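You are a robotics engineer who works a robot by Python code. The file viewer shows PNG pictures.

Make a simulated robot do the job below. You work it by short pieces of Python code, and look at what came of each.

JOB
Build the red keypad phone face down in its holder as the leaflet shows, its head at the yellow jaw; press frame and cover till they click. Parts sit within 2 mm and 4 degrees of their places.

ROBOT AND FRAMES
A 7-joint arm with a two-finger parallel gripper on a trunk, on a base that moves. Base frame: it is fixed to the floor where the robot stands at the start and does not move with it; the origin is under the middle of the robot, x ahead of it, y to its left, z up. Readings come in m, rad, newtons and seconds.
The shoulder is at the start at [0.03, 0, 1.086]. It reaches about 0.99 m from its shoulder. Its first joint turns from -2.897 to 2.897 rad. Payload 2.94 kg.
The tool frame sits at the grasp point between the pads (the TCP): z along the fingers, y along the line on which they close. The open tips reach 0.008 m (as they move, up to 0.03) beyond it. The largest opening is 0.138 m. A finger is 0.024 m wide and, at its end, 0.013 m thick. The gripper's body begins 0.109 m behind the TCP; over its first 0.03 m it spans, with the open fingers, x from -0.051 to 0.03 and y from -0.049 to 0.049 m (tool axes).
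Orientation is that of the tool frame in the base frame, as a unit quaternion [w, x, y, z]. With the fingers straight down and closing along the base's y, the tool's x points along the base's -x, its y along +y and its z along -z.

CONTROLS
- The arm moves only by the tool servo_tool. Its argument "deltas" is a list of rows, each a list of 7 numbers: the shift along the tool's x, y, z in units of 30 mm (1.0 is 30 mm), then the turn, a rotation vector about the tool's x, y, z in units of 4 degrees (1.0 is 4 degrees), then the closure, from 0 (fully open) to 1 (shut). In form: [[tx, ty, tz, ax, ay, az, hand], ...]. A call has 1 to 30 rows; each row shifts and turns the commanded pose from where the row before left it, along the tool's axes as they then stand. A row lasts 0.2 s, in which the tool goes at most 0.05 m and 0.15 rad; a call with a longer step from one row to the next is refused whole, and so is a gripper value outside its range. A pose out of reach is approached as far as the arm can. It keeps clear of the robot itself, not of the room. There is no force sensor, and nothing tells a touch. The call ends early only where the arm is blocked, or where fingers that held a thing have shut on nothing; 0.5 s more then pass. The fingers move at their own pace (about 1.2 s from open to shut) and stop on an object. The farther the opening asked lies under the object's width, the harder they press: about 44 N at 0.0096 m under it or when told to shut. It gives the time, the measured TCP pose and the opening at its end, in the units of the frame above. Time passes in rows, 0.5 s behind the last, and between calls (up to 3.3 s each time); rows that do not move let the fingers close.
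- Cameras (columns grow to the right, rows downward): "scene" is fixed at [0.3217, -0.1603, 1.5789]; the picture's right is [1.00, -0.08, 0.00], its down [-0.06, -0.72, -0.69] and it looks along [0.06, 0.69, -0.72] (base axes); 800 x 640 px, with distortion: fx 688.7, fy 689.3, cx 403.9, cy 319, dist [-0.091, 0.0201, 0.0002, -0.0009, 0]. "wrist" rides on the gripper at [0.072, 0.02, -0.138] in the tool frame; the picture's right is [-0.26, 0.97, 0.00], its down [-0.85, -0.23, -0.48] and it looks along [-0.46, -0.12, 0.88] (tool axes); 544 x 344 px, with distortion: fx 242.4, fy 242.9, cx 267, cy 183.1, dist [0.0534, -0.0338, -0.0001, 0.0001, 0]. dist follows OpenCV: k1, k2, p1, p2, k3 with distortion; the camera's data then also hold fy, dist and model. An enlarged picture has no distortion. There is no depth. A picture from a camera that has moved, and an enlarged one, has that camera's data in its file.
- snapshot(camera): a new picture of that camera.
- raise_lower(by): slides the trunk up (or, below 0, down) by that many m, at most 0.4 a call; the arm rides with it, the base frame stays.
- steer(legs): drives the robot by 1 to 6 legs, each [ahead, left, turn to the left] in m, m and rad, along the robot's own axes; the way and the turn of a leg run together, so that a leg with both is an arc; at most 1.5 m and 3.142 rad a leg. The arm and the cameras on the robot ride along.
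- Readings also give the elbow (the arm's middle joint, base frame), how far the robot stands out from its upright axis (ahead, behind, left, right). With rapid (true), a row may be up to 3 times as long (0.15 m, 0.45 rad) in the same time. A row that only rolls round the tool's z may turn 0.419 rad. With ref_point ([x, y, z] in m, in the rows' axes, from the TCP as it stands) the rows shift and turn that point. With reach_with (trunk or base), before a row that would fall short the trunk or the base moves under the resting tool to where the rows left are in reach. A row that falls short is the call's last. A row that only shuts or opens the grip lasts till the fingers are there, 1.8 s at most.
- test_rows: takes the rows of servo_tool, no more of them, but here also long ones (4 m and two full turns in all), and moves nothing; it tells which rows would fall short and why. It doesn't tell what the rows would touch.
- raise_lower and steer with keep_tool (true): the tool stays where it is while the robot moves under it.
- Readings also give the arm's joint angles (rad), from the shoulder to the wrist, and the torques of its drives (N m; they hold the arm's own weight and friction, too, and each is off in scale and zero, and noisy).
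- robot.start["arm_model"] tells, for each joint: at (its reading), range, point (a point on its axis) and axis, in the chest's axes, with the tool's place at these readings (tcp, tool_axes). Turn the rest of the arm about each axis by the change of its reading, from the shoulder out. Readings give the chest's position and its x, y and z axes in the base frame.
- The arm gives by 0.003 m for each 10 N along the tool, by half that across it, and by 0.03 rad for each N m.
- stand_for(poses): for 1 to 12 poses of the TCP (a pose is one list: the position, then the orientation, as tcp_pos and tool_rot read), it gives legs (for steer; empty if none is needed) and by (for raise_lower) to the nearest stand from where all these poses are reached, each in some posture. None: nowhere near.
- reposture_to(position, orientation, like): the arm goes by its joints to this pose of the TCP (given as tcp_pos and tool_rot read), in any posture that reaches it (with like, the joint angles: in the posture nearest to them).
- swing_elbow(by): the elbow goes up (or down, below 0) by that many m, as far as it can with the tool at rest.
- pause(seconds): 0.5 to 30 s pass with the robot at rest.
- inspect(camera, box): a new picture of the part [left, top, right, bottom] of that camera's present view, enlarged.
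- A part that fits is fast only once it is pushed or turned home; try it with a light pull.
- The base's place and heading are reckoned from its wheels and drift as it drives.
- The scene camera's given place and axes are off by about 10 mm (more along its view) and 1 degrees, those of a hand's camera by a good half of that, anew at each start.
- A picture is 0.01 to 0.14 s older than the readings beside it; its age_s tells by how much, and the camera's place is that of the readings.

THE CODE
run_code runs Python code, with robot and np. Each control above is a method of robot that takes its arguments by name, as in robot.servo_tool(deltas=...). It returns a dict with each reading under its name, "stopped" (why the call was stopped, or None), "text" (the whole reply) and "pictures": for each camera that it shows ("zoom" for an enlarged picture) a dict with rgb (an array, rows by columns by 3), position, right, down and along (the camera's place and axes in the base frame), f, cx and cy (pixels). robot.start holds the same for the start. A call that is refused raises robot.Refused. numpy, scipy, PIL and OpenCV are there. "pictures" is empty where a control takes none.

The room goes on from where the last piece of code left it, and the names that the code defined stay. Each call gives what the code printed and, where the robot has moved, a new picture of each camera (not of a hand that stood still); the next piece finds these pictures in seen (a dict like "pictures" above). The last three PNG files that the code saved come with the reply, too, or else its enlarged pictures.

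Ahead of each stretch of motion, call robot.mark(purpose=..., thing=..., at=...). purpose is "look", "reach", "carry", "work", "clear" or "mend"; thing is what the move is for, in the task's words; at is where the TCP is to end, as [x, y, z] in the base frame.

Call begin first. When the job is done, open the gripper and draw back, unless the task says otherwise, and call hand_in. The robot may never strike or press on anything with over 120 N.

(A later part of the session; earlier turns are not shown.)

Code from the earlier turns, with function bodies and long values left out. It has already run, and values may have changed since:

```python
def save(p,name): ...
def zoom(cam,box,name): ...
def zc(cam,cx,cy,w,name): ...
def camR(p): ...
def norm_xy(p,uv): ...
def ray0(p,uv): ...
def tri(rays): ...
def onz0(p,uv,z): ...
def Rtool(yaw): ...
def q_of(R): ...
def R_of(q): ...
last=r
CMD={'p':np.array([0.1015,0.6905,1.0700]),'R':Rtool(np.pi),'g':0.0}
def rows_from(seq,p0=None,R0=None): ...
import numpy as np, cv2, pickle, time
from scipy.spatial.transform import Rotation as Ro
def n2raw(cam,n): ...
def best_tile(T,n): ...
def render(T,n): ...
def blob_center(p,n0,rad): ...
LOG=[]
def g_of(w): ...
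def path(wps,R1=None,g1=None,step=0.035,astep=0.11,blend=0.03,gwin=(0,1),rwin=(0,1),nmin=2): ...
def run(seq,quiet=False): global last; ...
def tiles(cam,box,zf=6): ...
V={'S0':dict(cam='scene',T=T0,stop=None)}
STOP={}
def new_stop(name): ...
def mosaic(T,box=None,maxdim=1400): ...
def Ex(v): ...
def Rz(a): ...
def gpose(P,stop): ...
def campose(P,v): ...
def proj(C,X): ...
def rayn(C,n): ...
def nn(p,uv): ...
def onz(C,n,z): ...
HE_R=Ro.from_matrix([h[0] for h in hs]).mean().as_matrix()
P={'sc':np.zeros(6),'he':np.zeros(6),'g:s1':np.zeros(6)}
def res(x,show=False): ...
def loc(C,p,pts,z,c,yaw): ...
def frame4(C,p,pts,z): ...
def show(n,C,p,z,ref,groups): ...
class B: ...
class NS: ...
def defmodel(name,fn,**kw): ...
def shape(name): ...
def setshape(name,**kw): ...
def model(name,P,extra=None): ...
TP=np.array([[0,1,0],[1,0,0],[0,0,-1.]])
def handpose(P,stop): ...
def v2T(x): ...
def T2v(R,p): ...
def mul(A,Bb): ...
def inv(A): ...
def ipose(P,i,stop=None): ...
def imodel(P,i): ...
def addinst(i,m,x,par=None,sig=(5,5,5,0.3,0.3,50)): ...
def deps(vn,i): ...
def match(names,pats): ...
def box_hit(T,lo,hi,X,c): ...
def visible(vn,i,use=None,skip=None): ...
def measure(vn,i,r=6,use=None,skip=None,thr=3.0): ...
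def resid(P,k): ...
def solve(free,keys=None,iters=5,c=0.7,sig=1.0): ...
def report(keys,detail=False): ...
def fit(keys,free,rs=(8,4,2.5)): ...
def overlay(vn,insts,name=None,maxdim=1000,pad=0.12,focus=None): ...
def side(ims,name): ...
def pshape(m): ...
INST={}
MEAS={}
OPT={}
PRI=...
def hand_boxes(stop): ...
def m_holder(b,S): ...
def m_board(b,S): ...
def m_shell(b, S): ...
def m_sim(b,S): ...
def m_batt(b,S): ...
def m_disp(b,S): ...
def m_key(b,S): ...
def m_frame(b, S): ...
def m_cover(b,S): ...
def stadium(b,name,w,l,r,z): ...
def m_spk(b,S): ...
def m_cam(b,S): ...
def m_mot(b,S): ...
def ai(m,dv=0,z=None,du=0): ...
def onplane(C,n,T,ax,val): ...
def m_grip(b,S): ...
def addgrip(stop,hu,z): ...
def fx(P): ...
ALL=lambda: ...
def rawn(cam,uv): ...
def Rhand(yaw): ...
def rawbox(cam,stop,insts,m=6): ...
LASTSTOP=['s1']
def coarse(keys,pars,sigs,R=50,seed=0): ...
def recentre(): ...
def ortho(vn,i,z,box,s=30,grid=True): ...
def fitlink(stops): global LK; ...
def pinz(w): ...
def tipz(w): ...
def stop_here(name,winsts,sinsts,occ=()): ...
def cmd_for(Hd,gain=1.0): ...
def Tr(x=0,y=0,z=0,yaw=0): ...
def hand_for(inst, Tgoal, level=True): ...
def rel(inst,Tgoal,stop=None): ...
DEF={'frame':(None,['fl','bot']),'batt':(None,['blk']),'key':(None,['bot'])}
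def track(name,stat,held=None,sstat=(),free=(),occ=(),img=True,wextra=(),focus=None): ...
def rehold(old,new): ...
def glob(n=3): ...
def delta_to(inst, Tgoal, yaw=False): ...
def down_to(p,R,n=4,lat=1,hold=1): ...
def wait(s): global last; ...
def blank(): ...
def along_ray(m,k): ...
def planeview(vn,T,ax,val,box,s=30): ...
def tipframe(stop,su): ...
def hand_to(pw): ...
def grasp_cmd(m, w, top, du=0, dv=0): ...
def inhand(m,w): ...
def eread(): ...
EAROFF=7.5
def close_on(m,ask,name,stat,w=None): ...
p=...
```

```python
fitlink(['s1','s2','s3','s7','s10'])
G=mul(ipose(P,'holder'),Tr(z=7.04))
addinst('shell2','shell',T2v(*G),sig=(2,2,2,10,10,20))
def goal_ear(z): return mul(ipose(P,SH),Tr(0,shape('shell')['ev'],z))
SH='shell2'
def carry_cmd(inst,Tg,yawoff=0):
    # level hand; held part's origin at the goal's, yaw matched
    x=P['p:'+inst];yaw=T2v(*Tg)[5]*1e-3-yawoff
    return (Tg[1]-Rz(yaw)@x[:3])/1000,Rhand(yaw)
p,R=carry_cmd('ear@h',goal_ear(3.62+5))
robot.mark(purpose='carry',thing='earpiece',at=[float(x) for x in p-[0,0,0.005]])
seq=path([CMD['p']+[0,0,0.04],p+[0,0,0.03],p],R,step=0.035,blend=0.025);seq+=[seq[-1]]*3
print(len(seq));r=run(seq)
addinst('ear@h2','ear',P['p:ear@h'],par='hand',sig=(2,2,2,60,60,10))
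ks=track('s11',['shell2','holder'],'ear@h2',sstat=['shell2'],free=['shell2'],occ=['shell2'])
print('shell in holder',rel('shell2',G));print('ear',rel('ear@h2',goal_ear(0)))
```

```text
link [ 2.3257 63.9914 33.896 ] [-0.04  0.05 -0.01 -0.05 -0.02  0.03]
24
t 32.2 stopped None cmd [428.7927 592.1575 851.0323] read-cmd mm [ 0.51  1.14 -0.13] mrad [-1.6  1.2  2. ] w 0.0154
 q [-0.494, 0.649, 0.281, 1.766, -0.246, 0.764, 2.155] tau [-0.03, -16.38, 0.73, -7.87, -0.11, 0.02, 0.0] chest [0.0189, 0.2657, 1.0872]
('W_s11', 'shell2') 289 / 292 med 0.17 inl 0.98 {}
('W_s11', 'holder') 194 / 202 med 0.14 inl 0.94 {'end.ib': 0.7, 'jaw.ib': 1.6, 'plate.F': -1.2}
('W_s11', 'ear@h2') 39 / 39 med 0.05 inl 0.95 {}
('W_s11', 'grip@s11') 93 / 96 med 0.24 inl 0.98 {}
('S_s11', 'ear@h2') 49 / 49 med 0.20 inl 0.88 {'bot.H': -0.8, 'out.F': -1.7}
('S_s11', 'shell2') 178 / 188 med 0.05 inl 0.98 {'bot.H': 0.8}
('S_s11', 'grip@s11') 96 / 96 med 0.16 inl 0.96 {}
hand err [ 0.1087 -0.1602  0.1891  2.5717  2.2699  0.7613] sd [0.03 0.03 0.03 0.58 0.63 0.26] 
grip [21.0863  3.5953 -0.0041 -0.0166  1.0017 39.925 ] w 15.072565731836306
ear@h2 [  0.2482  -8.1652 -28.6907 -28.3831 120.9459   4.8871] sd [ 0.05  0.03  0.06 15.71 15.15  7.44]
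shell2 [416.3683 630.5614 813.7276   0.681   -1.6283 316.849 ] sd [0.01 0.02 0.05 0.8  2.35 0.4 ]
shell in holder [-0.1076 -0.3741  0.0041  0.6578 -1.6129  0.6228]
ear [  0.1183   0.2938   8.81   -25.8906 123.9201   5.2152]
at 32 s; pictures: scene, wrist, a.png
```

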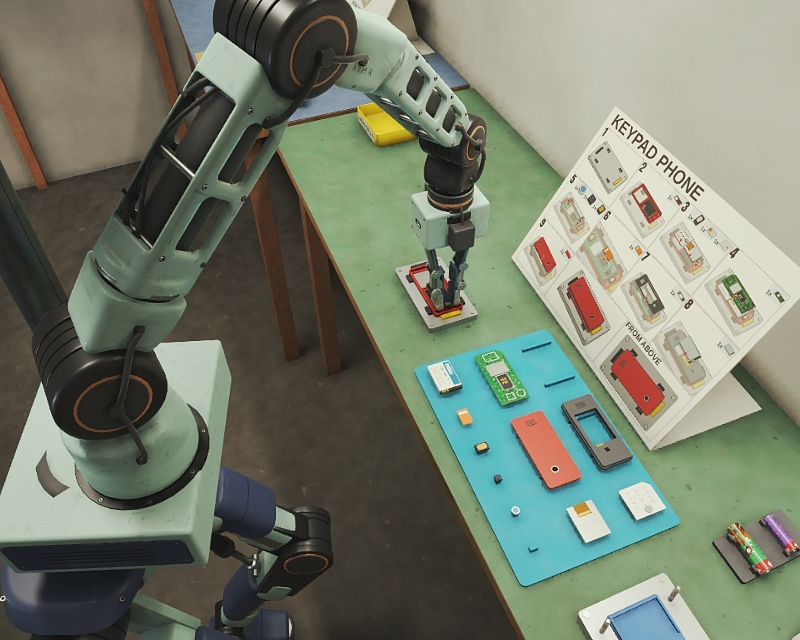

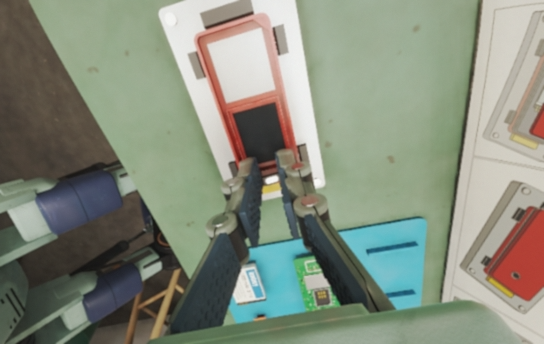

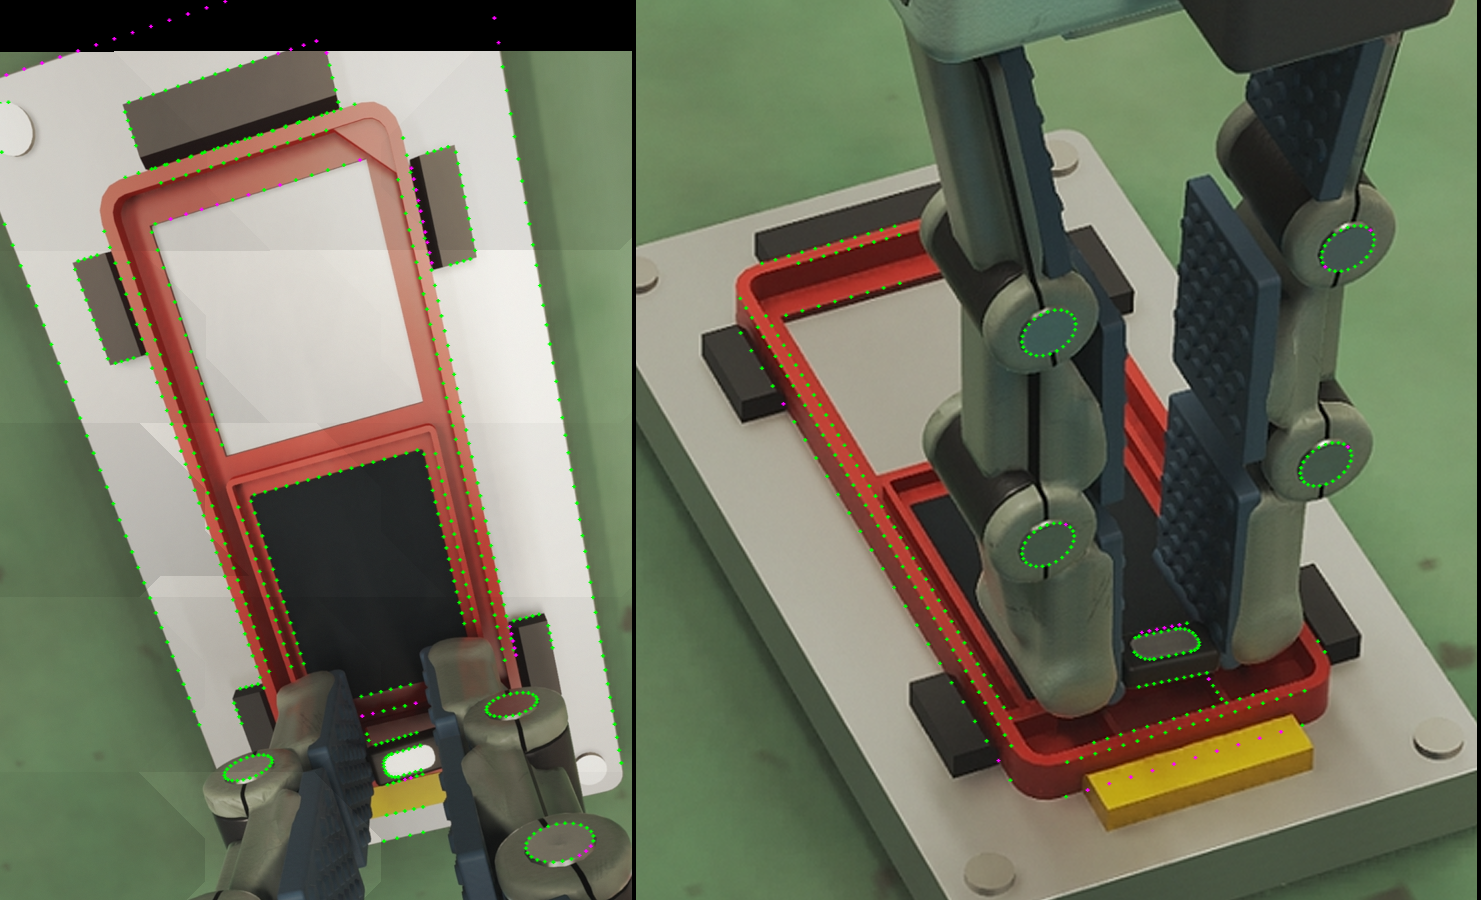

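```python
DEF['holder']=(None,['jaw.ib','end.ib']);DEF['shell2']=(None,['bot'])
for k in [('W_s11','holder'),('W_s11','shell2'),('S_s11','shell2')]: OPT[k]=DEF[k[1]];measure(*k,r=2)
PRI['p:shell2'][1][3:5]=0.3
p,R=delta_to('ear@h2',mul(goal_ear(3.62+0.6),Tr(0.27,0.08)))
print((p-CMD['p'])*1000)
r=run(down_to(p,R,4,2,hold=3))
ks=track('s12',['shell2','holder'],'ear@h2',sstat=['shell2'],free=['shell2'],occ=['shell2'],img=False)
print('shell in holder',rel('shell2',G));print('ear',rel('ear@h2',goal_ear(0)));blank()
```

```text
[ 0.2169 -0.1506 -4.5899]
t 33.7 stopped None cmd [429.0096 592.0069 846.4423] read-cmd mm [ 0.99  0.79 -0.04] mrad [-1.6  1.2  2. ] w 0.0154
 q [-0.497, 0.66, 0.278, 1.765, -0.248, 0.756, 2.157] tau [0.44, -16.27, 0.84, -7.43, -0.06, -0.17, -0.05] chest [0.0187, 0.2655, 1.0872]
('W_s12', 'shell2') 277 / 277 med 0.30 inl 0.95 {'kw.F': -1.7, 'out.H': -1.0}
('W_s12', 'holder') 166 / 166 med 0.42 inl 1.00 {'plate.F': -0.8}
('W_s12', 'ear@h2') 35 / 39 med 0.14 inl 0.91 {}
('W_s12', 'grip@s12') 92 / 96 med 0.22 inl 0.99 {}
('S_s12', 'ear@h2') 49 / 49 med 0.52 inl 0.88 {'out.F': -1.5}
('S_s12', 'shell2') 149 / 149 med 0.49 inl 1.00 {'ew.R': -0.8}
('S_s12', 'grip@s12') 96 / 96 med 0.40 inl 0.95 {}
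hand err [ 0.5803  0.1403  0.3586 -0.1703 -0.4553  0.3606] sd [0.03 0.03 0.03 0.61 0.74 0.27] 
grip [21.0839  3.6432  0.0086 -0.0016  1.0109 39.8665] w 15.06780255841074
ear@h2 [  0.2707  -8.1658 -28.6505 -27.9604 116.6575   3.77  ] sd [ 0.04  0.02  0.04 12.61 12.1   6.53]
shell2 [416.4052 630.5743 813.747    0.1448  -0.0244 316.8956] sd [0.01 0.01 0.03 0.27 0.3  0.28]
shell in holder [-0.0685 -0.3732  0.0234  0.1215 -0.009   0.6693]
ear [  0.8327   0.1156   4.4131 -28.4113 116.3035   3.4302]
at 34 s; pictures: scene, wrist, a.png
```

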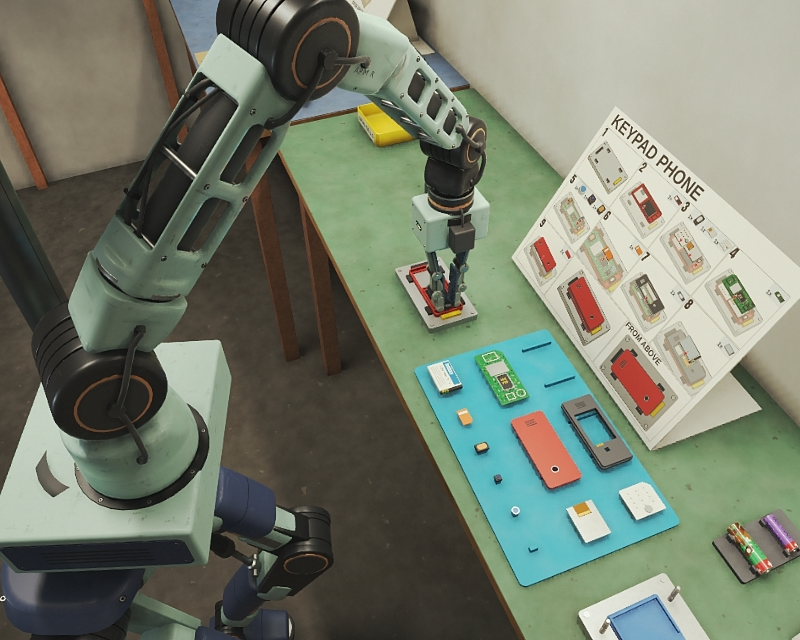

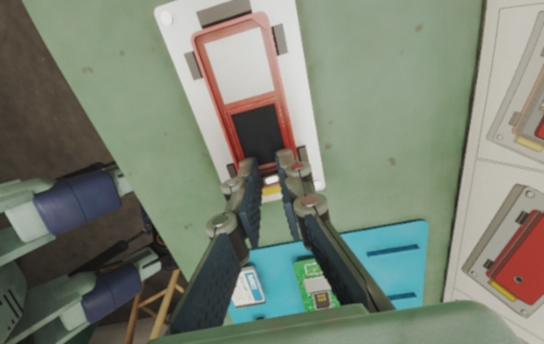

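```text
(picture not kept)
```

```python
def drop_stop(name):
    for k in [k for k in MEAS if V[k[0]]['stop']==name]: del MEAS[k]
def renew(old,new,sig=(2,2,2,10,10,20)):
    addinst(new,INST[old]['m'],P['p:'+old],par=INST[old]['par'],sig=sig)
    if old in DEF: DEF[new]=DEF[old]
drop_stop('s12');solve(['p:shell2','p:ear@h2','g:s11'])
renew('shell2','shell3');SH='shell3'
ks=track('s13',[SH,'holder'],'ear@h2',sstat=[SH,'holder'],free=[SH],occ=[SH],img=False)
print('shell in holder',rel(SH,G));print('ear',rel('ear@h2',goal_ear(0)));blank()
print([p['age_s'] for p in V['W_s13']['T']+V['S_s13']['T']])
```

```text
('W_s13', 'shell3') 277 / 277 med 0.15 inl 0.95 {'kw.F': -1.6, 'out.H': -0.9}
('W_s13', 'holder') 166 / 166 med 0.16 inl 0.99 {'plate.F': -1.0}
('W_s13', 'ear@h2') 34 / 39 med 0.07 inl 0.91 {}
('W_s13', 'grip@s13') 93 / 96 med 0.22 inl 0.98 {}
('S_s13', 'ear@h2') 49 / 49 med 0.33 inl 0.88 {'bot.H': -0.7, 'out.F': -1.5}
('S_s13', 'shell3') 148 / 148 med 0.05 inl 1.00 {}
('S_s13', 'holder') 254 / 254 med 0.16 inl 1.00 {}
('S_s13', 'grip@s13') 96 / 96 med 0.14 inl 0.95 {}
hand err [ 0.7919  0.248   0.3898 -2.0646  2.2962  0.984 ] sd [0.03 0.03 0.03 0.59 0.64 0.26] 
grip [21.1001  3.5884 -0.0018 -0.0042  0.9916 39.8994] w 15.100273116833549
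ear@h2 [  0.2595  -8.1545 -28.6724 -30.5659 118.6455   4.2263] sd [ 0.03  0.02  0.04 12.11 11.42  6.37]
shell3 [416.536  630.6063 813.7988   0.4968  -0.1149 316.9143] sd [0.01 0.02 0.05 0.8  2.32 0.41]
shell in holder [ 0.0657 -0.3836  0.0752  0.4736 -0.0995  0.688 ]
ear [  0.8347   0.1484   4.3947 -32.2994 121.5922   4.4639]
[0.111, 0.111, 0.111, 0.111, 0.111, 0.111, 0.111, 0.111, 0.111, 0.111, 0.111, 0.111, 0.111, 0.111, 0.111, 0.121]
at 34 s; pictures: a.png
```

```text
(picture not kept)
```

```python
renew('holder','holderX')
for st in ('s11','s13'):
    k=('S_'+st,'holderX');OPT[k]=DEF['holder'];PRI['p:holderX'][1][2:5]=[0.01,.1,.1];fit([k],['p:holderX'],rs=(2,2));report([k],True);print(st,rel('holderX',ipose(P,'holder')));del MEAS[k]
report([('S_s13','holder'),('S_s13',SH),('W_s13',SH),('S_s11','shell2'),('W_s11','shell2')],True)
z=zc('scene',447,300,60,'a.png')
z=zc('wrist',268,178,90,'b.png')
```

```text
('S_s11', 'holderX') 254 / 254 med 0.11 inl 1.00 {'bot.H': 0.1, 'bot.L': 0.1, 'end.eb': 0.0, 'end.et': -0.3, 'end.ob': 0.2, 'end.ot': 0.1, 'jaw.eb': 0.1, 'jaw.et': 0.0, 'jaw.ob': -0.2, 'jaw.ot': -0.1, 'plate.F': 0.1, 'plate.H': -0.4, 'plate.L': 0.1, 'plate.R': -0.0, 'screw': 0.0}
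s11 [-0.0682 -0.0579  0.0003  0.011  -0.0021 -0.149 ]
('S_s13', 'holderX') 254 / 254 med 0.12 inl 1.00 {'bot.H': 0.1, 'bot.L': 0.1, 'end.eb': -0.0, 'end.et': -0.3, 'end.ob': 0.2, 'end.ot': 0.1, 'jaw.eb': 0.1, 'jaw.et': 0.0, 'jaw.ob': -0.2, 'jaw.ot': -0.1, 'plate.F': -0.0, 'plate.H': -0.4, 'plate.L': 0.1, 'plate.R': -0.1, 'screw': 0.0}
s13 [ 0.0108  0.0277  0.0002  0.0049 -0.0029  0.2114]
('S_s13', 'holder') 254 / 254 med 0.16 inl 1.00 {'bot.H': 0.2, 'bot.L': 0.1, 'end.eb': -0.1, 'end.et': -0.4, 'end.ob': 0.3, 'end.ot': 0.1, 'jaw.eb': 0.2, 'jaw.et': 0.1, 'jaw.ob': -0.2, 'jaw.ot': -0.2, 'plate.F': 0.0, 'plate.H': -0.3, 'plate.L': 0.1, 'plate.R': -0.2, 'screw': -0.0}
('S_s13', 'shell3') 148 / 148 med 0.05 inl 1.00 {'ew.R': -0.5, 'kw.F': 0.0, 'out.F': 0.1, 'out.H': 0.0, 'out.L': -0.0, 'out.R': -0.0, 'rim.F': -0.0, 'rim.H': 0.0, 'rim.L': -0.0}
('W_s13', 'shell3') 277 / 277 med 0.15 inl 0.95 {'dw.H': 0.1, 'dw.L': -0.1, 'kw.F': -1.6, 'kw.L': 0.1, 'out.F': 0.2, 'out.H': -0.9, 'out.L': -0.4, 'out.R': 0.4, 'rim.F': 0.0, 'rim.L': -0.1, 'rim.R': -0.0, 'scr.F': -0.1, 'scr.H': -0.0, 'scr.L': 0.0, 'scr.R': 0.1}
('S_s11', 'shell2') 150 / 151 med 0.05 inl 1.00 {'ew.R': 0.1, 'kw.F': 0.1, 'out.F': 0.2, 'out.H': -0.0, 'out.L': 0.0, 'out.R': 0.0, 'rim.F': 0.1, 'rim.H': -0.0, 'rim.L': 0.1}
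('W_s11', 'shell2') 289 / 292 med 0.18 inl 0.99 {'dw.H': -0.1, 'dw.L': -0.1, 'dw.R': 0.1, 'ew.L': 0.5, 'kw.F': 0.3, 'kw.L': 0.3, 'out.F': 0.2, 'out.L': -0.3, 'out.R': 0.3, 'rim.F': -0.1, 'rim.L': -0.0, 'rim.R': -0.1, 'scr.F': -0.1, 'scr.H': -0.3, 'scr.L': -0.0, 'scr.R': 0.0}
at 34 s; pictures: a.png, b.png
```

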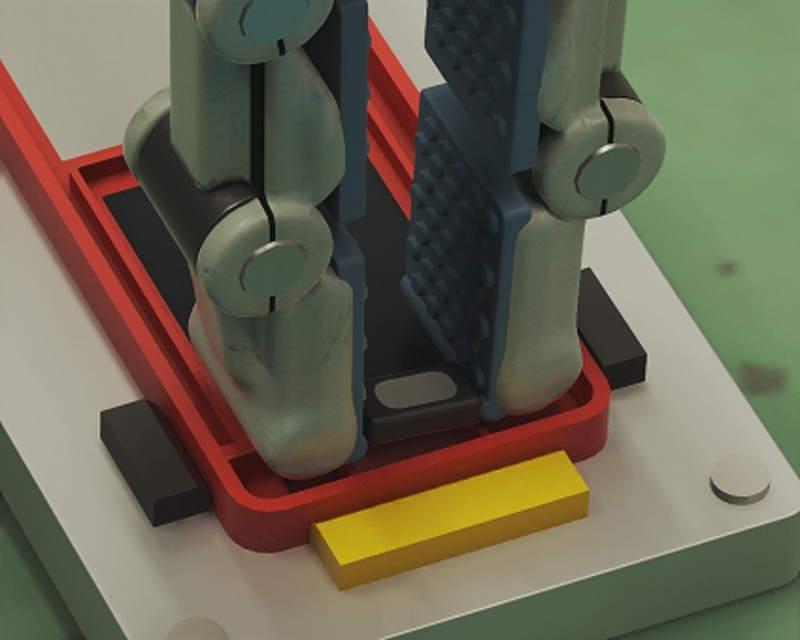

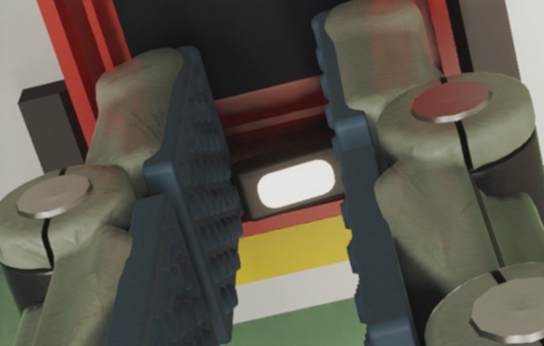

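```python
del P['p:holderX'],INST['holderX']
p,R=delta_to('ear@h2',mul(goal_ear(3.62+0.7),Tr(0.27,0.08)))
print((p-CMD['p'])*1000)
r=run(down_to(p,R,1,1,hold=3))
renew('shell3','shell4');SH='shell4'
ks=track('s14',[SH,'holder'],'ear@h2',sstat=[SH],free=[SH],occ=[SH],img=False)
print('shell in holder',rel(SH,G));print('ear',rel('ear@h2',goal_ear(0)));blank()
```

```text
[-0.5153 -0.2409 -0.0748]
t 34.6 stopped None cmd [428.4943 591.766  846.3676] read-cmd mm [1.51 0.63 0.03] mrad [ 0. -0.  2.] w 0.0154
 q [-0.496, 0.658, 0.278, 1.768, -0.248, 0.752, 2.155] tau [0.99, -15.6, 0.25, -6.46, -0.18, 0.26, -0.05] chest [0.0187, 0.2655, 1.0872]
('W_s14', 'shell4') 278 / 278 med 0.19 inl 0.97 {'kw.F': -0.9, 'out.H': -0.7}
('W_s14', 'holder') 166 / 166 med 0.16 inl 1.00 {'plate.F': -0.9}
('W_s14', 'ear@h2') 34 / 39 med 0.21 inl 1.00 {}
('W_s14', 'grip@s14') 92 / 96 med 0.22 inl 0.98 {}
('S_s14', 'ear@h2') 49 / 49 med 0.33 inl 0.88 {'bot.H': -0.7, 'out.F': -1.5}
('S_s14', 'shell4') 148 / 148 med 0.06 inl 0.99 {}
('S_s14', 'grip@s14') 96 / 96 med 0.12 inl 0.98 {}
hand err [1.2962 0.1129 0.3874 0.4046 1.7369 1.0868] sd [0.03 0.03 0.03 0.57 0.63 0.26] 
grip [21.0993  3.6434  0.0035 -0.0031  0.99   39.8927] w 15.09863548771127
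ear@h2 [  0.2704  -8.1539 -28.649  -28.3197 117.3953   3.7998] sd [ 0.03  0.02  0.03 10.24  9.67  5.73]
shell4 [416.5889 630.5905 813.7644   0.5618   0.6599 316.6715] sd [0.01 0.02 0.05 0.8  2.34 0.41]
shell in holder [ 0.1111 -0.415   0.0409  0.5385  0.6753  0.4452]
ear [  0.7192  -0.1106   4.3617 -27.9518 118.2592   4.4751]
at 35 s; pictures: scene, wrist, a.png
```

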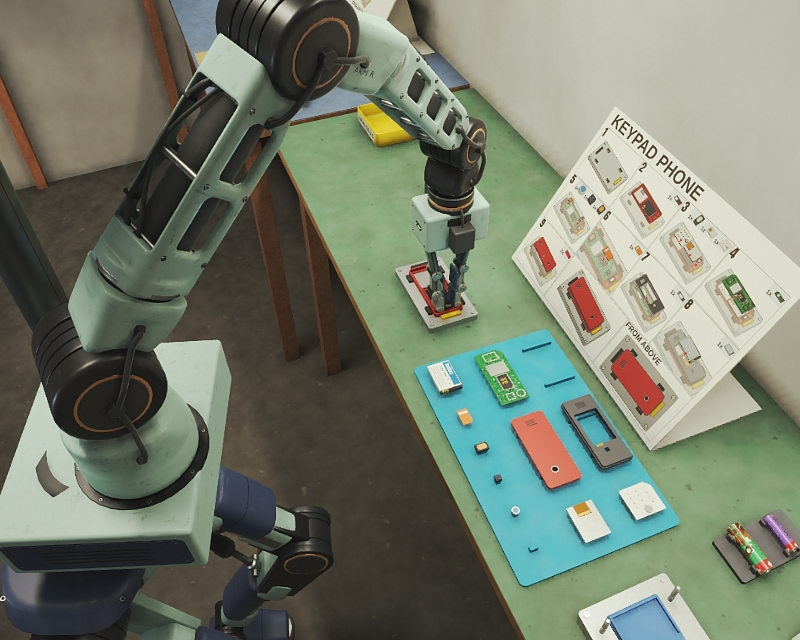

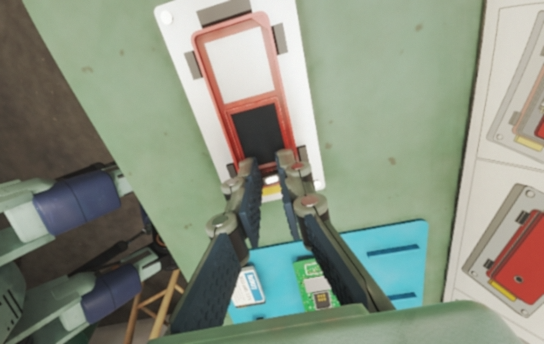

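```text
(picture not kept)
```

```python
AM=robot.start['arm_model']
def fk(q):
    R=np.eye(3);t=np.zeros(3);ax=[];pt=[]
    for a,p0,q0,qi in zip(AM['axis'],AM['point'],AM['at'],q):
        a=np.array(a)/np.linalg.norm(a);p0=np.array(p0);ax.append(R@a);pt.append(R@p0+t)
        Ri=Ex(a*(qi-q0));t=t+R@(p0-Ri@p0);R=R@Ri
    p=R@np.array(AM['tcp'])+t;ax=np.array(ax);pt=np.array(pt)
    return p,R,ax,pt
def force(q,dtau):
    p,R,ax,pt=fk(q);J=np.cross(ax,p+[0,0,-0.03]-pt);w=1/np.array([.3,.3,.2,.2,.06,.06,.05])
    return -np.linalg.lstsq(J*w[:,None],np.array(dtau)*w,rcond=None)[0]
t0=np.array([0.17,-16.5,0.9,-7.8,-0.06,-0.1,-0.04])
for s in ('s11','s12','s14'):
    rd=STOP[s]['rd'];print(s,force(rd['joint angles'],np.array(rd['joint torques'])-t0))
wait(0.5);print(force(last['joint angles'],np.array(last['joint torques'])-t0))
ks=track('s15',[SH,'holder'],'ear@h2',sstat=[SH],free=[SH],occ=[SH],img=False)
print('shell in holder',rel(SH,G));print('ear',rel('ear@h2',goal_ear(0)));blank()
```

```text
s11 [ 0.0681  0.3659 -0.2322]
s12 [-0.1369 -0.0754  1.0127]
s14 [0.2848 1.4437 1.9329]
t 35.1 read-cmd mm [1.41 0.53 0.03] mrad [ 0. -0.  2.] w 0.0154 [-0.496, 0.658, 0.278, 1.768, -0.248, 0.752, 2.155] [0.87, -15.29, 0.31, -6.48, -0.18, 0.28, -0.05]
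[0.3491 1.411  2.2391]
('W_s15', 'shell4') 279 / 279 med 0.18 inl 0.99 {'out.H': -0.8}
('W_s15', 'holder') 165 / 165 med 0.15 inl 0.98 {'plate.F': -1.0}
('W_s15', 'ear@h2') 34 / 39 med 0.19 inl 1.00 {}
('W_s15', 'grip@s15') 91 / 96 med 0.21 inl 0.98 {}
('S_s15', 'ear@h2') 49 / 49 med 0.32 inl 0.88 {'out.F': -1.5}
('S_s15', 'shell4') 148 / 148 med 0.05 inl 0.99 {}
('S_s15', 'grip@s15') 96 / 96 med 0.15 inl 0.98 {}
hand err [ 1.2671 -0.0559  0.3683 -0.037   1.4853  1.1008] sd [0.03 0.03 0.03 0.55 0.62 0.24] 
grip [21.0902  3.6422  0.0034 -0.004   1.0018 39.8909] w 15.08033748071405
ear@h2 [  0.2745  -8.1515 -28.6323 -24.8486 117.3099   3.6342] sd [0.02 0.02 0.03 8.9  8.45 5.21]
shell4 [416.583  630.5899 813.774    0.665   -0.0845 316.5733] sd [0.01 0.01 0.03 0.57 1.65 0.26]
shell in holder [ 0.1053 -0.4137  0.0504  0.6418 -0.0691  0.347 ]
ear [  0.6602  -0.2746   4.3584 -25.0804 118.8187   4.3927]
at 35 s; pictures: scene, wrist, a.png
```

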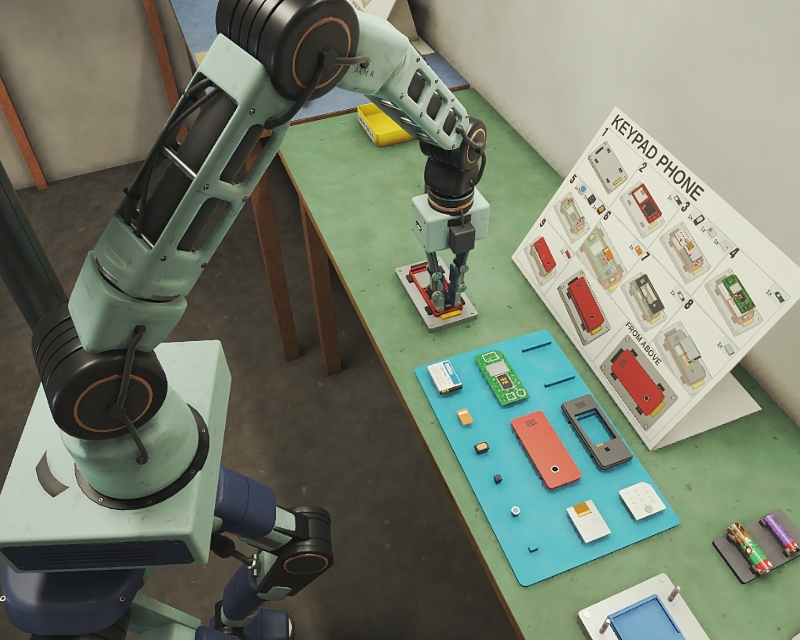

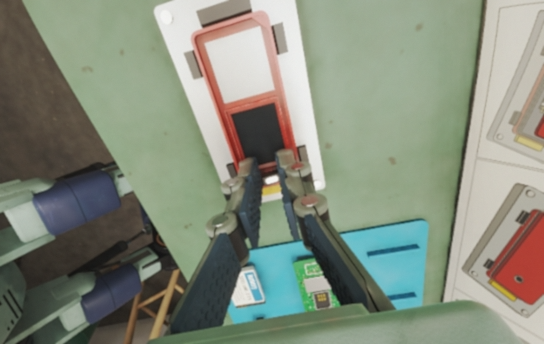

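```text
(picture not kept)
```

```python
r=run(down_to(CMD['p']+[0,0,0.0008],CMD['R'],1,1,hold=3))
print(force(last['joint angles'],np.array(last['joint torques'])-t0))
renew('shell4','shell5');SH='shell5'
ks=track('s16',[SH,'holder'],'ear@h2',sstat=[SH],free=[SH],occ=[SH],img=False)
print('shell in holder',rel(SH,G));print('ear',rel('ear@h2',goal_ear(0)));blank()
```

```text
t 36.0 stopped None cmd [428.4943 591.766  847.1676] read-cmd mm [-0.09  0.43 -0.47] mrad [-1.6  1.2  2. ] w 0.0154
 q [-0.496, 0.656, 0.278, 1.768, -0.248, 0.754, 2.155] tau [0.17, -16.45, 1.01, -8.0, -0.05, -0.09, -0.05] chest [0.0188, 0.2655, 1.0871]
[ 0.0408 -0.0609 -0.2537]
('W_s16', 'shell5') 280 / 280 med 0.16 inl 0.99 {'out.H': -1.1}
('W_s16', 'holder') 162 / 162 med 0.15 inl 0.99 {'plate.F': -1.2}
('W_s16', 'ear@h2') 35 / 39 med 0.13 inl 1.00 {}
('W_s16', 'grip@s16') 92 / 96 med 0.23 inl 0.98 {}
('S_s16', 'ear@h2') 49 / 49 med 0.12 inl 0.78 {'bot.H': -1.0, 'out.F': -1.7}
('S_s16', 'shell5') 146 / 148 med 0.05 inl 1.00 {}
('S_s16', 'grip@s16') 96 / 96 med 0.19 inl 0.97 {}
hand err [ 0.7822 -0.4793 -0.215  -2.0936  2.0522  0.8806] sd [0.03 0.03 0.03 0.57 0.64 0.27] 
grip [21.1028  3.5726 -0.0041 -0.0039  0.9936 39.9209] w 15.105669860846554
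ear@h2 [  0.2691  -8.1498 -28.6444 -24.6658 118.9993   3.3012] sd [0.02 0.02 0.02 7.91 7.57 4.79]
shell5 [416.2922 630.5149 813.7254   0.7156  -2.3766 316.4212] sd [0.01 0.02 0.05 0.81 2.32 0.41]
shell in holder [-0.1944 -0.3946  0.0018  0.6923 -2.3612  0.1949]
ear [  0.3443  -0.5941   4.6278 -26.7163 123.9848   3.9271]
at 36 s; pictures: scene, wrist, a.png
```

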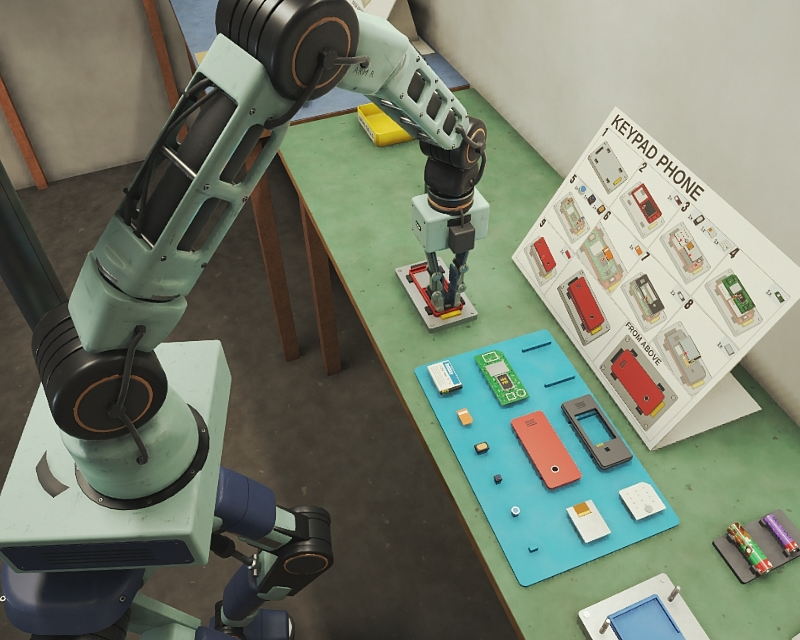

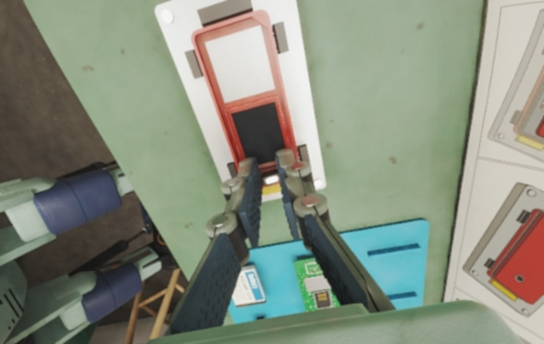

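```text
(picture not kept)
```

```python
def table(stops=None):
  for s in stops or STOP:
    if s=='s12': continue
    p=V['W_'+s]['T'][0];S_=STOP[s];C=campose(P,V['W_'+s]);Rg,pg=gpose(P,s)
    q=np.array(S_['rd']['joint angles']);cnt=q/(2*np.pi/4096);pf,Rf,_,_=fk(np.round(cnt)*2*np.pi/4096)
    Rf=Rf@np.array(AM['tool_axes']).T
    print('%4s'%s,'cmd',(S_['p']*1000).round(2),T2v(S_['R']@TP,pg)[3:].round(1),'act',pg.round(2),T2v(Rg@TP,pg)[3:].round(1),'| camrd',(Ro.from_matrix(camR(p)@C[0].T).as_rotvec()*1000).round(1),'fk-vis',(pf*1000+[18.6,265.4,1086]-pg).round(2),(Ro.from_matrix(Rf@Rg.T).as_rotvec()*1000).round(1),S_['rd']['chest position'])
table()
print(np.array([np.array(l[1]['joint angles'])/(2*np.pi/4096) for l in LOG]).round(1))
```

```text
s1 cmd [430. 630. 960.] [  0.    0.  279.3] act [429.83 630.65 959.75] [  0.1  -1.4 278. ] | camrd [-7.2  2.5 -6.4] fk-vis [ 1.53 -1.23 -0.96] [-1.2 -1.6 -2.4] [0.019, 0.2655, 1.0863]
  s2 cmd [567.   470.39 862.  ] [  0.    0.  291.7] act [566.66 469.61 862.1 ] [  2.4   2.8 295.7] | camrd [-8.7  2.1 -8.5] fk-vis [ 0.2  -0.62 -0.36] [ 0.7 -0.5 -1.2] [0.0189, 0.2654, 1.0857]
  s3 cmd [569.69 469.52 841.33] [ -2.1  -2.7 287.8] act [569.69 469.4  841.38] [ -0.5  -6.6 287.3] | camrd [-8.9  3.5 -9.5] fk-vis [ 0.07 -0.86 -1.03] [-0.4  1.9 -2.6] [0.0188, 0.2654, 1.0857]
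  s4 cmd [416.49 631.33 849.04] [ -0.2  -7.4 315.8] act [416.59 631.05 848.81] [ -0.7  -3.8 312.9] | camrd [-10.1   3.2  -8.2] fk-vis [ 0.11 -0.56 -0.55] [-1.8  1.4 -0.1] [0.0183, 0.2654, 1.0859]
  s5 cmd [415.9  631.87 842.88] [ -0.2  -7.4 315.8] act [416.2  631.98 843.8 ] [ -0.8  -3.3 313. ] | camrd [-8.8  3.2 -8. ] fk-vis [ 0.76 -0.31 -0.51] [ 0.5 -0.7 -1. ] [0.0183, 0.2653, 1.0859]
  s6 cmd [415.9  631.87 842.88] [ -0.2  -7.4 315.8] act [416.19 631.96 843.32] [ -0.5  -3.7 313. ] | camrd [-9.2  3.4 -8.1] fk-vis [ 0.77 -0.29 -0.03] [ 0.1 -0.5 -1. ] [0.0183, 0.2653, 1.0859]
  s7 cmd [491.13 189.73 850.3 ] [  0.    0.  293.1] act [491.74 190.3  849.48] [  0.4  -5.  299.5] | camrd [-9.1  3.7 -7.5] fk-vis [ 0.55 -1.8   0.01] [-0.7 -3.  -4.1] [0.0182, 0.2653, 1.0863]
  s8 cmd [489.57 189.51 841.36] [  0.    0.  293.1] act [490.08 190.45 842.12] [  1.5  -6.3 299. ] | camrd [-11.2   1.5  -7.2] fk-vis [-0.58 -1.19 -0.43] [-2.8  1.2 -1.2] [0.0183, 0.2653, 1.0863]
  s9 cmd [489.63 189.1  839.79] [  0.    0.  293.1] act [490.11 190.49 839.89] [  2.   -5.8 298.9] | camrd [-11.5   1.6  -8.8] fk-vis [-0.53 -1.56 -0.96] [-2.1  0.5 -2.4] [0.0182, 0.2653, 1.0863]
 s10 cmd [489.63 189.1  839.79] [  0.    0.  293.1] act [490.02 190.57 839.69] [  4.5   2.3 299.4] | camrd [-11.1   3.   -7.6] fk-vis [ 0.09 -1.52 -0.69] [-1.8 -0.3 -2.3] [0.0183, 0.2653, 1.0863]
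 s11 cmd [428.79 592.16 851.03] [ -0.    0.  316.2] act [428.9  592.01 851.21] [  3.2   1.4 316.9] | camrd [-13.4   3.8  -7. ] fk-vis [ 1.12 -0.68 -0.73] [-4.8 -0.9 -2.2] [0.0189, 0.2657, 1.0872]
 s13 cmd [429.01 592.01 846.44] [ -0.    0.  316.2] act [429.8  592.25 846.83] [ -1.2   2.8 317.2] | camrd [-6.   1.6 -8.9] fk-vis [-0.28 -1.01 -1.82] [-2.2  1.3 -1.1] [0.0187, 0.2655, 1.0872]
 s14 cmd [428.49 591.77 846.37] [ -0.    0.  316.2] act [429.79 591.88 846.75] [  0.9   1.5 317.3] | camrd [-9.2  2.  -8.7] fk-vis [ 0.08 -0.98 -1.78] [-2.3 -0.  -0.7] [0.0187, 0.2655, 1.0872]
 s15 cmd [428.49 591.77 846.37] [ -0.    0.  316.2] act [429.76 591.71 846.74] [  0.4   1.4 317.3] | camrd [-8.9  2.3 -8.8] fk-vis [ 0.1  -0.81 -1.76] [-1.9  0.2 -0.7] [0.0187, 0.2655, 1.0872]
 s16 cmd [428.49 591.77 847.17] [ -0.    0.  316.2] act [429.28 591.29 846.95] [ -1.4   2.6 317.1] | camrd [-8.7  2.8 -8. ] fk-vis [ 0.4  -0.87 -1.22] [-1.5  0.2 -0.5] [0.0188, 0.2655, 1.0871]
[[-339.   355.3  218.4 1033.3 -131.   680.6 1438.1]
 [-125.2  488.3  172.8  998.1 -148.   583.4 1178.6]
 [-131.7  511.1  161.7 1000.  -152.5  552.8 1187.8]
 [-376.8  447.2  179.9 1109.5 -163.   513.  1454.4]
 [-380.1  453.1  176.7 1110.2 -163.6  505.2 1456.3]
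 [-378.8  455.   177.3 1111.5 -164.9  502.6 1450.5]
 [ 219.7  348.1  129.7 1284.2 -106.9  421.1  809. ]
 [ 216.4  355.9  126.5 1290.1 -110.2  408.7  811. ]
 [ 216.4  359.8  125.2 1290.1 -110.2  404.8  811. ]
 [ 215.1  363.1  125.2 1284.2 -110.2  413.3  811. ]
 [-322.   423.1  183.2 1151.3 -160.4  498.1 1404.8]
 [-324.   430.3  181.2 1150.6 -161.7  492.8 1406.1]
 [-323.3  428.9  181.2 1152.6 -161.7  490.2 1404.8]
 [-323.3  427.6  181.2 1152.6 -161.7  491.5 1404.8]]
at 36 s; pictures: none, as the robot has not moved
```

```python
p,R=delta_to('ear@h2',mul(goal_ear(4.63),Tr(0.27,0.08)))
print((p-CMD['p'])*1000)
r=run(down_to(p,R,1,1,hold=3))
ks=track('s17',[SH,'holder'],'ear@h2',sstat=[SH],free=[SH],occ=[SH],img=False)
print('shell in holder',rel(SH,G));print('ear',rel('ear@h2',goal_ear(0)));blank();table(['s16','s17'])
```

```text
[-0.2804  0.6175  0.0025]
t 36.9 stopped None cmd [428.2139 592.3836 847.1701] read-cmd mm [ 0.79  1.12 -0.87] mrad [-1.6  1.2  2. ] w 0.0154
 q [-0.499, 0.656, 0.278, 1.768, -0.246, 0.754, 2.159] tau [0.33, -16.97, 1.18, -7.6, 0.0, -0.07, -0.06] chest [0.0189, 0.2655, 1.0872]
('W_s17', 'shell5') 300 / 301 med 0.29 inl 0.86 {'out.F': 2.0, 'out.H': -1.5, 'rim.F': 1.7, 'scr.F': 1.0}
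('W_s17', 'holder') 166 / 166 med 0.25 inl 0.95 {'jaw.eb': 0.9, 'plate.F': -1.3}
('W_s17', 'ear@h2') 35 / 39 med 0.24 inl 0.94 {}
('W_s17', 'grip@s17') 93 / 96 med 0.23 inl 0.97 {}
('S_s17', 'ear@h2') 49 / 49 med 0.35 inl 0.88 {'out.F': -1.5}
('S_s17', 'shell5') 148 / 148 med 0.42 inl 1.00 {}
('S_s17', 'grip@s17') 96 / 96 med 0.13 inl 0.99 {}
hand err [ 0.2032  0.0168 -0.143  -1.0269  1.7368  0.2759] sd [0.03 0.03 0.03 0.56 0.64 0.25] 
grip [21.1072  3.6454  0.0122 -0.0028  0.9871 39.8879] w 15.114326528747583
ear@h2 [  0.2723  -8.1514 -28.6323 -25.1878 117.8251   3.0293] sd [0.02 0.01 0.02 7.37 7.   4.52]
shell5 [416.3076 630.5425 813.7652   0.5162  -1.1107 316.7862] sd [0.01 0.01 0.04 0.65 1.83 0.27]
shell in holder [-0.1712 -0.3731  0.0416  0.493  -1.0953  0.56  ]
ear [ -0.156    0.7338   4.6577 -26.1313 120.9085   2.7282]
 s16 cmd [428.49 591.77 847.17] [ -0.    0.  316.2] act [429.28 591.29 846.95] [ -1.4   2.6 317.1] | camrd [-8.7  2.8 -8. ] fk-vis [ 0.4  -0.87 -1.22] [-1.5  0.2 -0.5] [0.0188, 0.2655, 1.0871]
 s17 cmd [428.21 592.38 847.17] [ -0.    0.  316.2] act [428.42 592.4  847.03] [ -0.4   2.  316.5] | camrd [-10.6   3.4  -6.4] fk-vis [-0.19 -0.46 -1.29] [-1.3  2.2 -2.2] [0.0189, 0.2655, 1.0872]
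at 37 s; pictures: scene, wrist, a.png
```

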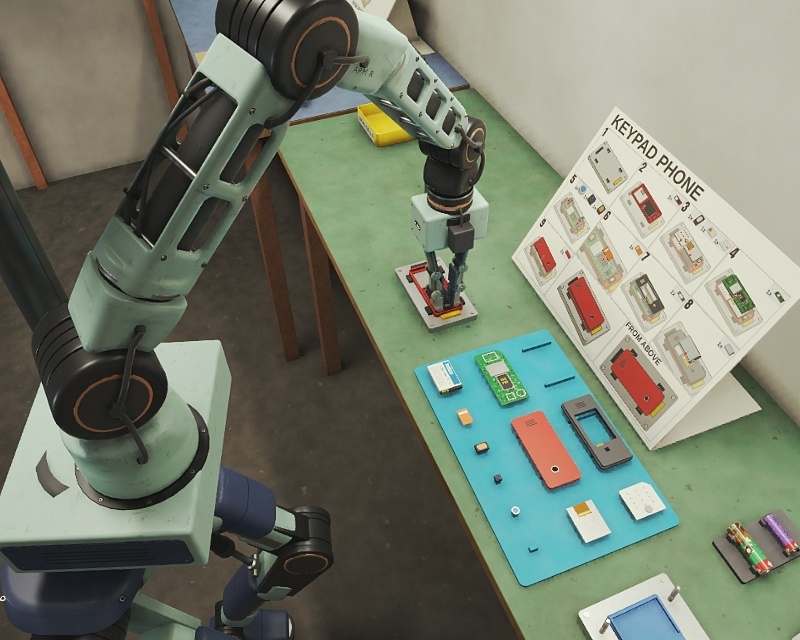

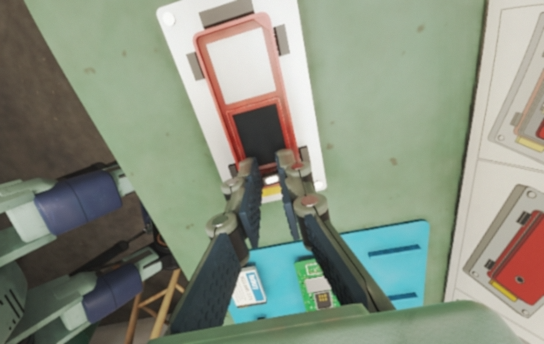

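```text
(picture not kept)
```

```python
drop_stop('s17');solve(['p:shell5','g:s16'])
renew('shell5','shell6');SH='shell6'
ks=track('s18',[SH,'holder'],'ear@h2',sstat=[SH],free=[SH],occ=[SH],img=False)
print('shell in holder',rel(SH,G));print('ear',rel('ear@h2',goal_ear(0)));blank();table(['s16','s18'])
print(last['text'])
```

```text
('W_s18', 'shell6') 300 / 301 med 0.21 inl 0.97 {'kw.F': -1.6}
('W_s18', 'holder') 166 / 166 med 0.19 inl 1.00 {'plate.F': -0.9}
('W_s18', 'ear@h2') 34 / 39 med 0.23 inl 0.94 {}
('W_s18', 'grip@s18') 93 / 96 med 0.23 inl 0.97 {}
('S_s18', 'ear@h2') 49 / 49 med 0.28 inl 0.88 {'bot.H': -0.7, 'out.F': -1.6}
('S_s18', 'shell6') 148 / 148 med 0.06 inl 1.00 {}
('S_s18', 'grip@s18') 96 / 96 med 0.15 inl 0.96 {}
hand err [ 0.2675  0.1183 -0.2037 -1.7237  2.6724  0.8084] sd [0.03 0.03 0.03 0.57 0.63 0.27] 
grip [21.1057  3.638   0.0028 -0.003   0.9906 39.8954] w 15.111334536001472
ear@h2 [  0.2723  -8.1516 -28.6338 -24.906  118.1993   3.0573] sd [0.02 0.01 0.02 7.36 6.96 4.51]
shell6 [416.298  630.7456 813.7824   0.3145  -0.4682 317.9133] sd [0.01 0.02 0.05 0.79 2.31 0.4 ]
shell in holder [-0.1172 -0.1771  0.0588  0.2912 -0.4527  1.687 ]
ear [ -0.2022   0.6028   4.5713 -26.0169 121.7467   2.1569]
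 s16 cmd [428.49 591.77 847.17] [ -0.    0.  316.2] act [429.28 591.29 846.95] [ -1.3   2.7 317.1] | camrd [-8.7  2.8 -7.9] fk-vis [ 0.39 -0.87 -1.21] [-1.5  0.1 -0.5] [0.0188, 0.2655, 1.0871]
 s18 cmd [428.21 592.38 847.17] [ -0.    0.  316.2] act [428.48 592.5  846.97] [ -0.8   3.1 317. ] | camrd [-9.9  2.5 -6.9] fk-vis [-0.26 -0.56 -1.23] [-0.6  1.2 -2.7] [0.0189, 0.2655, 1.0872]
time: 36.9
tcp_pos: [0.429, 0.5935, 0.8463]
tool_rot: [0.0, 0.586, 0.81, -0.001]
gripper_width: 0.0154
joint angles: [-0.499, 0.656, 0.278, 1.768, -0.246, 0.754, 2.159]
joint torques: [0.33, -16.97, 1.18, -7.6, 0.0, -0.07, -0.06]
elbow: [0.2606, 0.3912, 1.355]
joints allow a turn about the tool's z of: [1.745, -5.76]
trunk travel left (down, up): [-0.307, 0.147]
robot x, y, heading: [0.0185, 0.266, 0.004]
stands out: [0.465, 0.283, 0.425, 0.283]
chest position: [0.0189, 0.2655, 1.0872]
chest axes: [[1.0, 0.0011, 0.0], [-0.0011, 1.0, 0.0], [0.0, 0.0, 1.0]]
at 37 s; pictures: a.png
```

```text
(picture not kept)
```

```python
QA=np.radians(0.5)
p=CMD['p']+[0.0005,0,0.001];R=Ex([-QA,QA,0])@CMD['R']
r=run(down_to(p,R,1,1,hold=4))
def look_ear(name):
    global SH
    new='shell'+name;renew(SH,new);SH=new
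    track(name,[SH,'holder'],'ear@h2',sstat=[SH],free=[SH],occ=[SH],img=False)
    print('shell in holder',rel(SH,G));print('ear',rel('ear@h2',goal_ear(0)));blank()
look_ear('s19');table(['s16','s18','s19'])
```

```text
t 38.0 stopped None cmd [428.7139 592.3836 848.1701] read-cmd mm [ 0.69  0.82 -1.57] mrad [-0.3  2.7 -0.8] w 0.0154
 q [-0.499, 0.663, 0.278, 1.754, -0.244, 0.773, 2.154] tau [0.2, -17.05, 1.06, -7.67, -0.01, -0.07, -0.05] chest [0.0189, 0.2655, 1.0872]
('W_s19', 'shells19') 278 / 278 med 0.18 inl 0.96 {'kw.F': -1.6}
('W_s19', 'holder') 166 / 166 med 0.21 inl 1.00 {'plate.F': -0.9}
('W_s19', 'ear@h2') 38 / 39 med 0.17 inl 1.00 {}
('W_s19', 'grip@s19') 92 / 96 med 0.22 inl 0.98 {}
('S_s19', 'ear@h2') 47 / 48 med 0.28 inl 0.87 {'out.F': -1.6}
('S_s19', 'shells19') 149 / 149 med 0.06 inl 1.00 {}
('S_s19', 'grip@s19') 96 / 96 med 0.14 inl 0.97 {}
hand err [ 0.286  -0.0963 -0.8921 -1.0137  3.6841  0.8327] sd [0.03 0.03 0.03 0.58 0.63 0.27] 
grip [21.0965  3.6436  0.0045 -0.0028  1.0015 39.8946] w 15.093003941351562
ear@h2 [  0.2737  -8.1528 -28.628  -23.8271 117.9423   2.9287] sd [0.02 0.01 0.02 6.74 6.46 4.23]
shells19 [416.2752 630.7459 813.7955   0.1022  -0.4063 317.5545] sd [0.01 0.02 0.05 0.8  2.3  0.41]
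shell in holder [-0.1387 -0.1698  0.0719  0.0789 -0.3909  1.3282]
ear [ -0.0723   0.0964   4.903  -29.288  133.1873   2.3049]
 s16 cmd [428.49 591.77 847.17] [ -0.    0.  316.2] act [429.28 591.29 846.95] [ -1.3   2.7 317.1] | camrd [-8.7  2.8 -7.9] fk-vis [ 0.39 -0.87 -1.21] [-1.5  0.1 -0.5] [0.0188, 0.2655, 1.0871]
 s18 cmd [428.21 592.38 847.17] [ -0.    0.  316.2] act [428.48 592.5  846.97] [ -0.8   3.1 317. ] | camrd [-9.9  2.5 -6.9] fk-vis [-0.26 -0.56 -1.23] [-0.6  1.2 -2.7] [0.0189, 0.2655, 1.0872]
 s19 cmd [428.71 592.38 848.17] [ -5.6  11.  316.2] act [429.   592.29 847.28] [ -5.4  14.8 317.1] | camrd [-8.1  4.3 -9.4] fk-vis [ 0.84 -0.2  -0.59] [ 0.7 -2.2 -1.8] [0.0189, 0.2655, 1.0872]
at 38 s; pictures: scene, wrist, a.png
```

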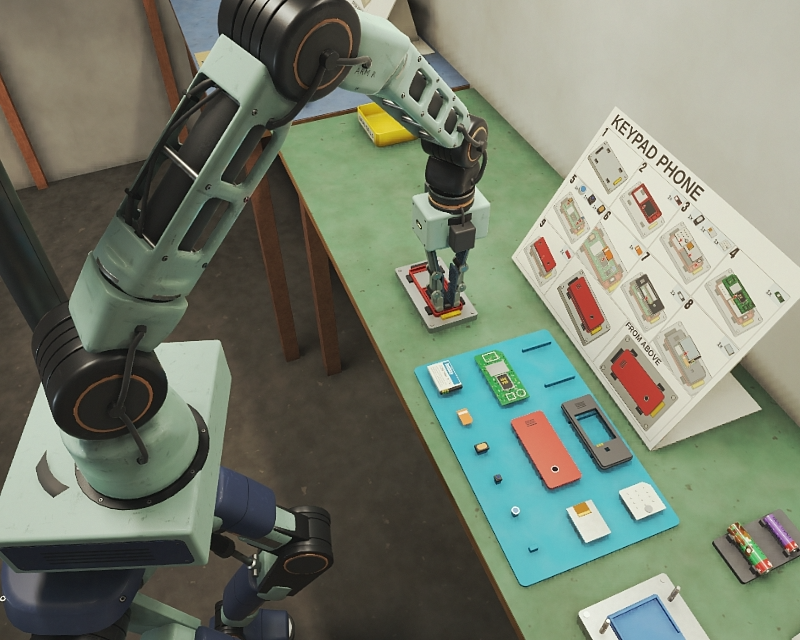

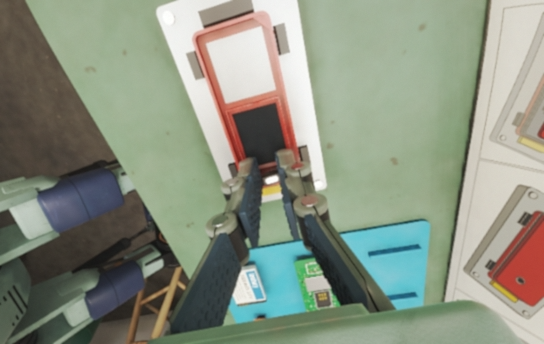

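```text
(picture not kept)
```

```python
wait(1.0)
look_ear('s20');table(['s19','s20'])
```

```text
t 39.0 read-cmd mm [ 0.69  0.82 -1.57] mrad [-0.3  2.7 -0.8] w 0.0154 [-0.499, 0.663, 0.278, 1.754, -0.244, 0.773, 2.154] [0.2, -16.82, 1.07, -7.63, -0.03, -0.05, -0.05]
('W_s20', 'shells20') 278 / 278 med 0.19 inl 0.96 {'kw.F': -1.7}
('W_s20', 'holder') 166 / 166 med 0.16 inl 0.99 {'plate.F': -1.0}
('W_s20', 'ear@h2') 38 / 39 med 0.16 inl 1.00 {}
('W_s20', 'grip@s20') 91 / 96 med 0.22 inl 0.98 {}
('S_s20', 'ear@h2') 48 / 49 med 0.15 inl 0.85 {'bot.H': -1.0, 'out.F': -1.7}
('S_s20', 'shells20') 146 / 149 med 0.05 inl 0.99 {'ew.R': -1.3}
('S_s20', 'grip@s20') 96 / 96 med 0.14 inl 0.96 {}
hand err [ 0.2679 -0.1148 -0.9381 -0.7355  2.7617  0.6491] sd [0.03 0.03 0.03 0.58 0.63 0.27] 
grip [21.0981  3.6314  0.0042 -0.0026  0.9981 39.9048] w 15.096104290353423
ear@h2 [  0.2741  -8.156  -28.6294 -23.1019 117.9144   2.8775] sd [0.02 0.01 0.02 6.24 6.02 3.99]
shells20 [416.2502 630.7374 813.7401   0.7481  -1.6693 317.6115] sd [0.01 0.02 0.05 0.81 2.32 0.41]
shell in holder [-0.1651 -0.17    0.0166  0.7249 -1.6539  1.3853]
ear [ -0.0392   0.084    4.9427 -29.2349 133.4599   1.9678]
 s19 cmd [428.71 592.38 848.17] [ -5.6  11.  316.2] act [429.   592.29 847.28] [ -5.4  14.8 317.1] | camrd [-8.1  4.3 -9.4] fk-vis [ 0.84 -0.2  -0.59] [ 0.7 -2.2 -1.8] [0.0189, 0.2655, 1.0872]
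 s20 cmd [428.71 592.38 848.17] [ -5.6  11.  316.2] act [428.98 592.27 847.23] [ -5.4  13.9 316.9] | camrd [-8.3  5.2 -9.2] fk-vis [ 0.86 -0.18 -0.55] [ 0.5 -1.3 -1.6] [0.0189, 0.2655, 1.0872]
at 39 s; pictures: scene, wrist, a.png
```

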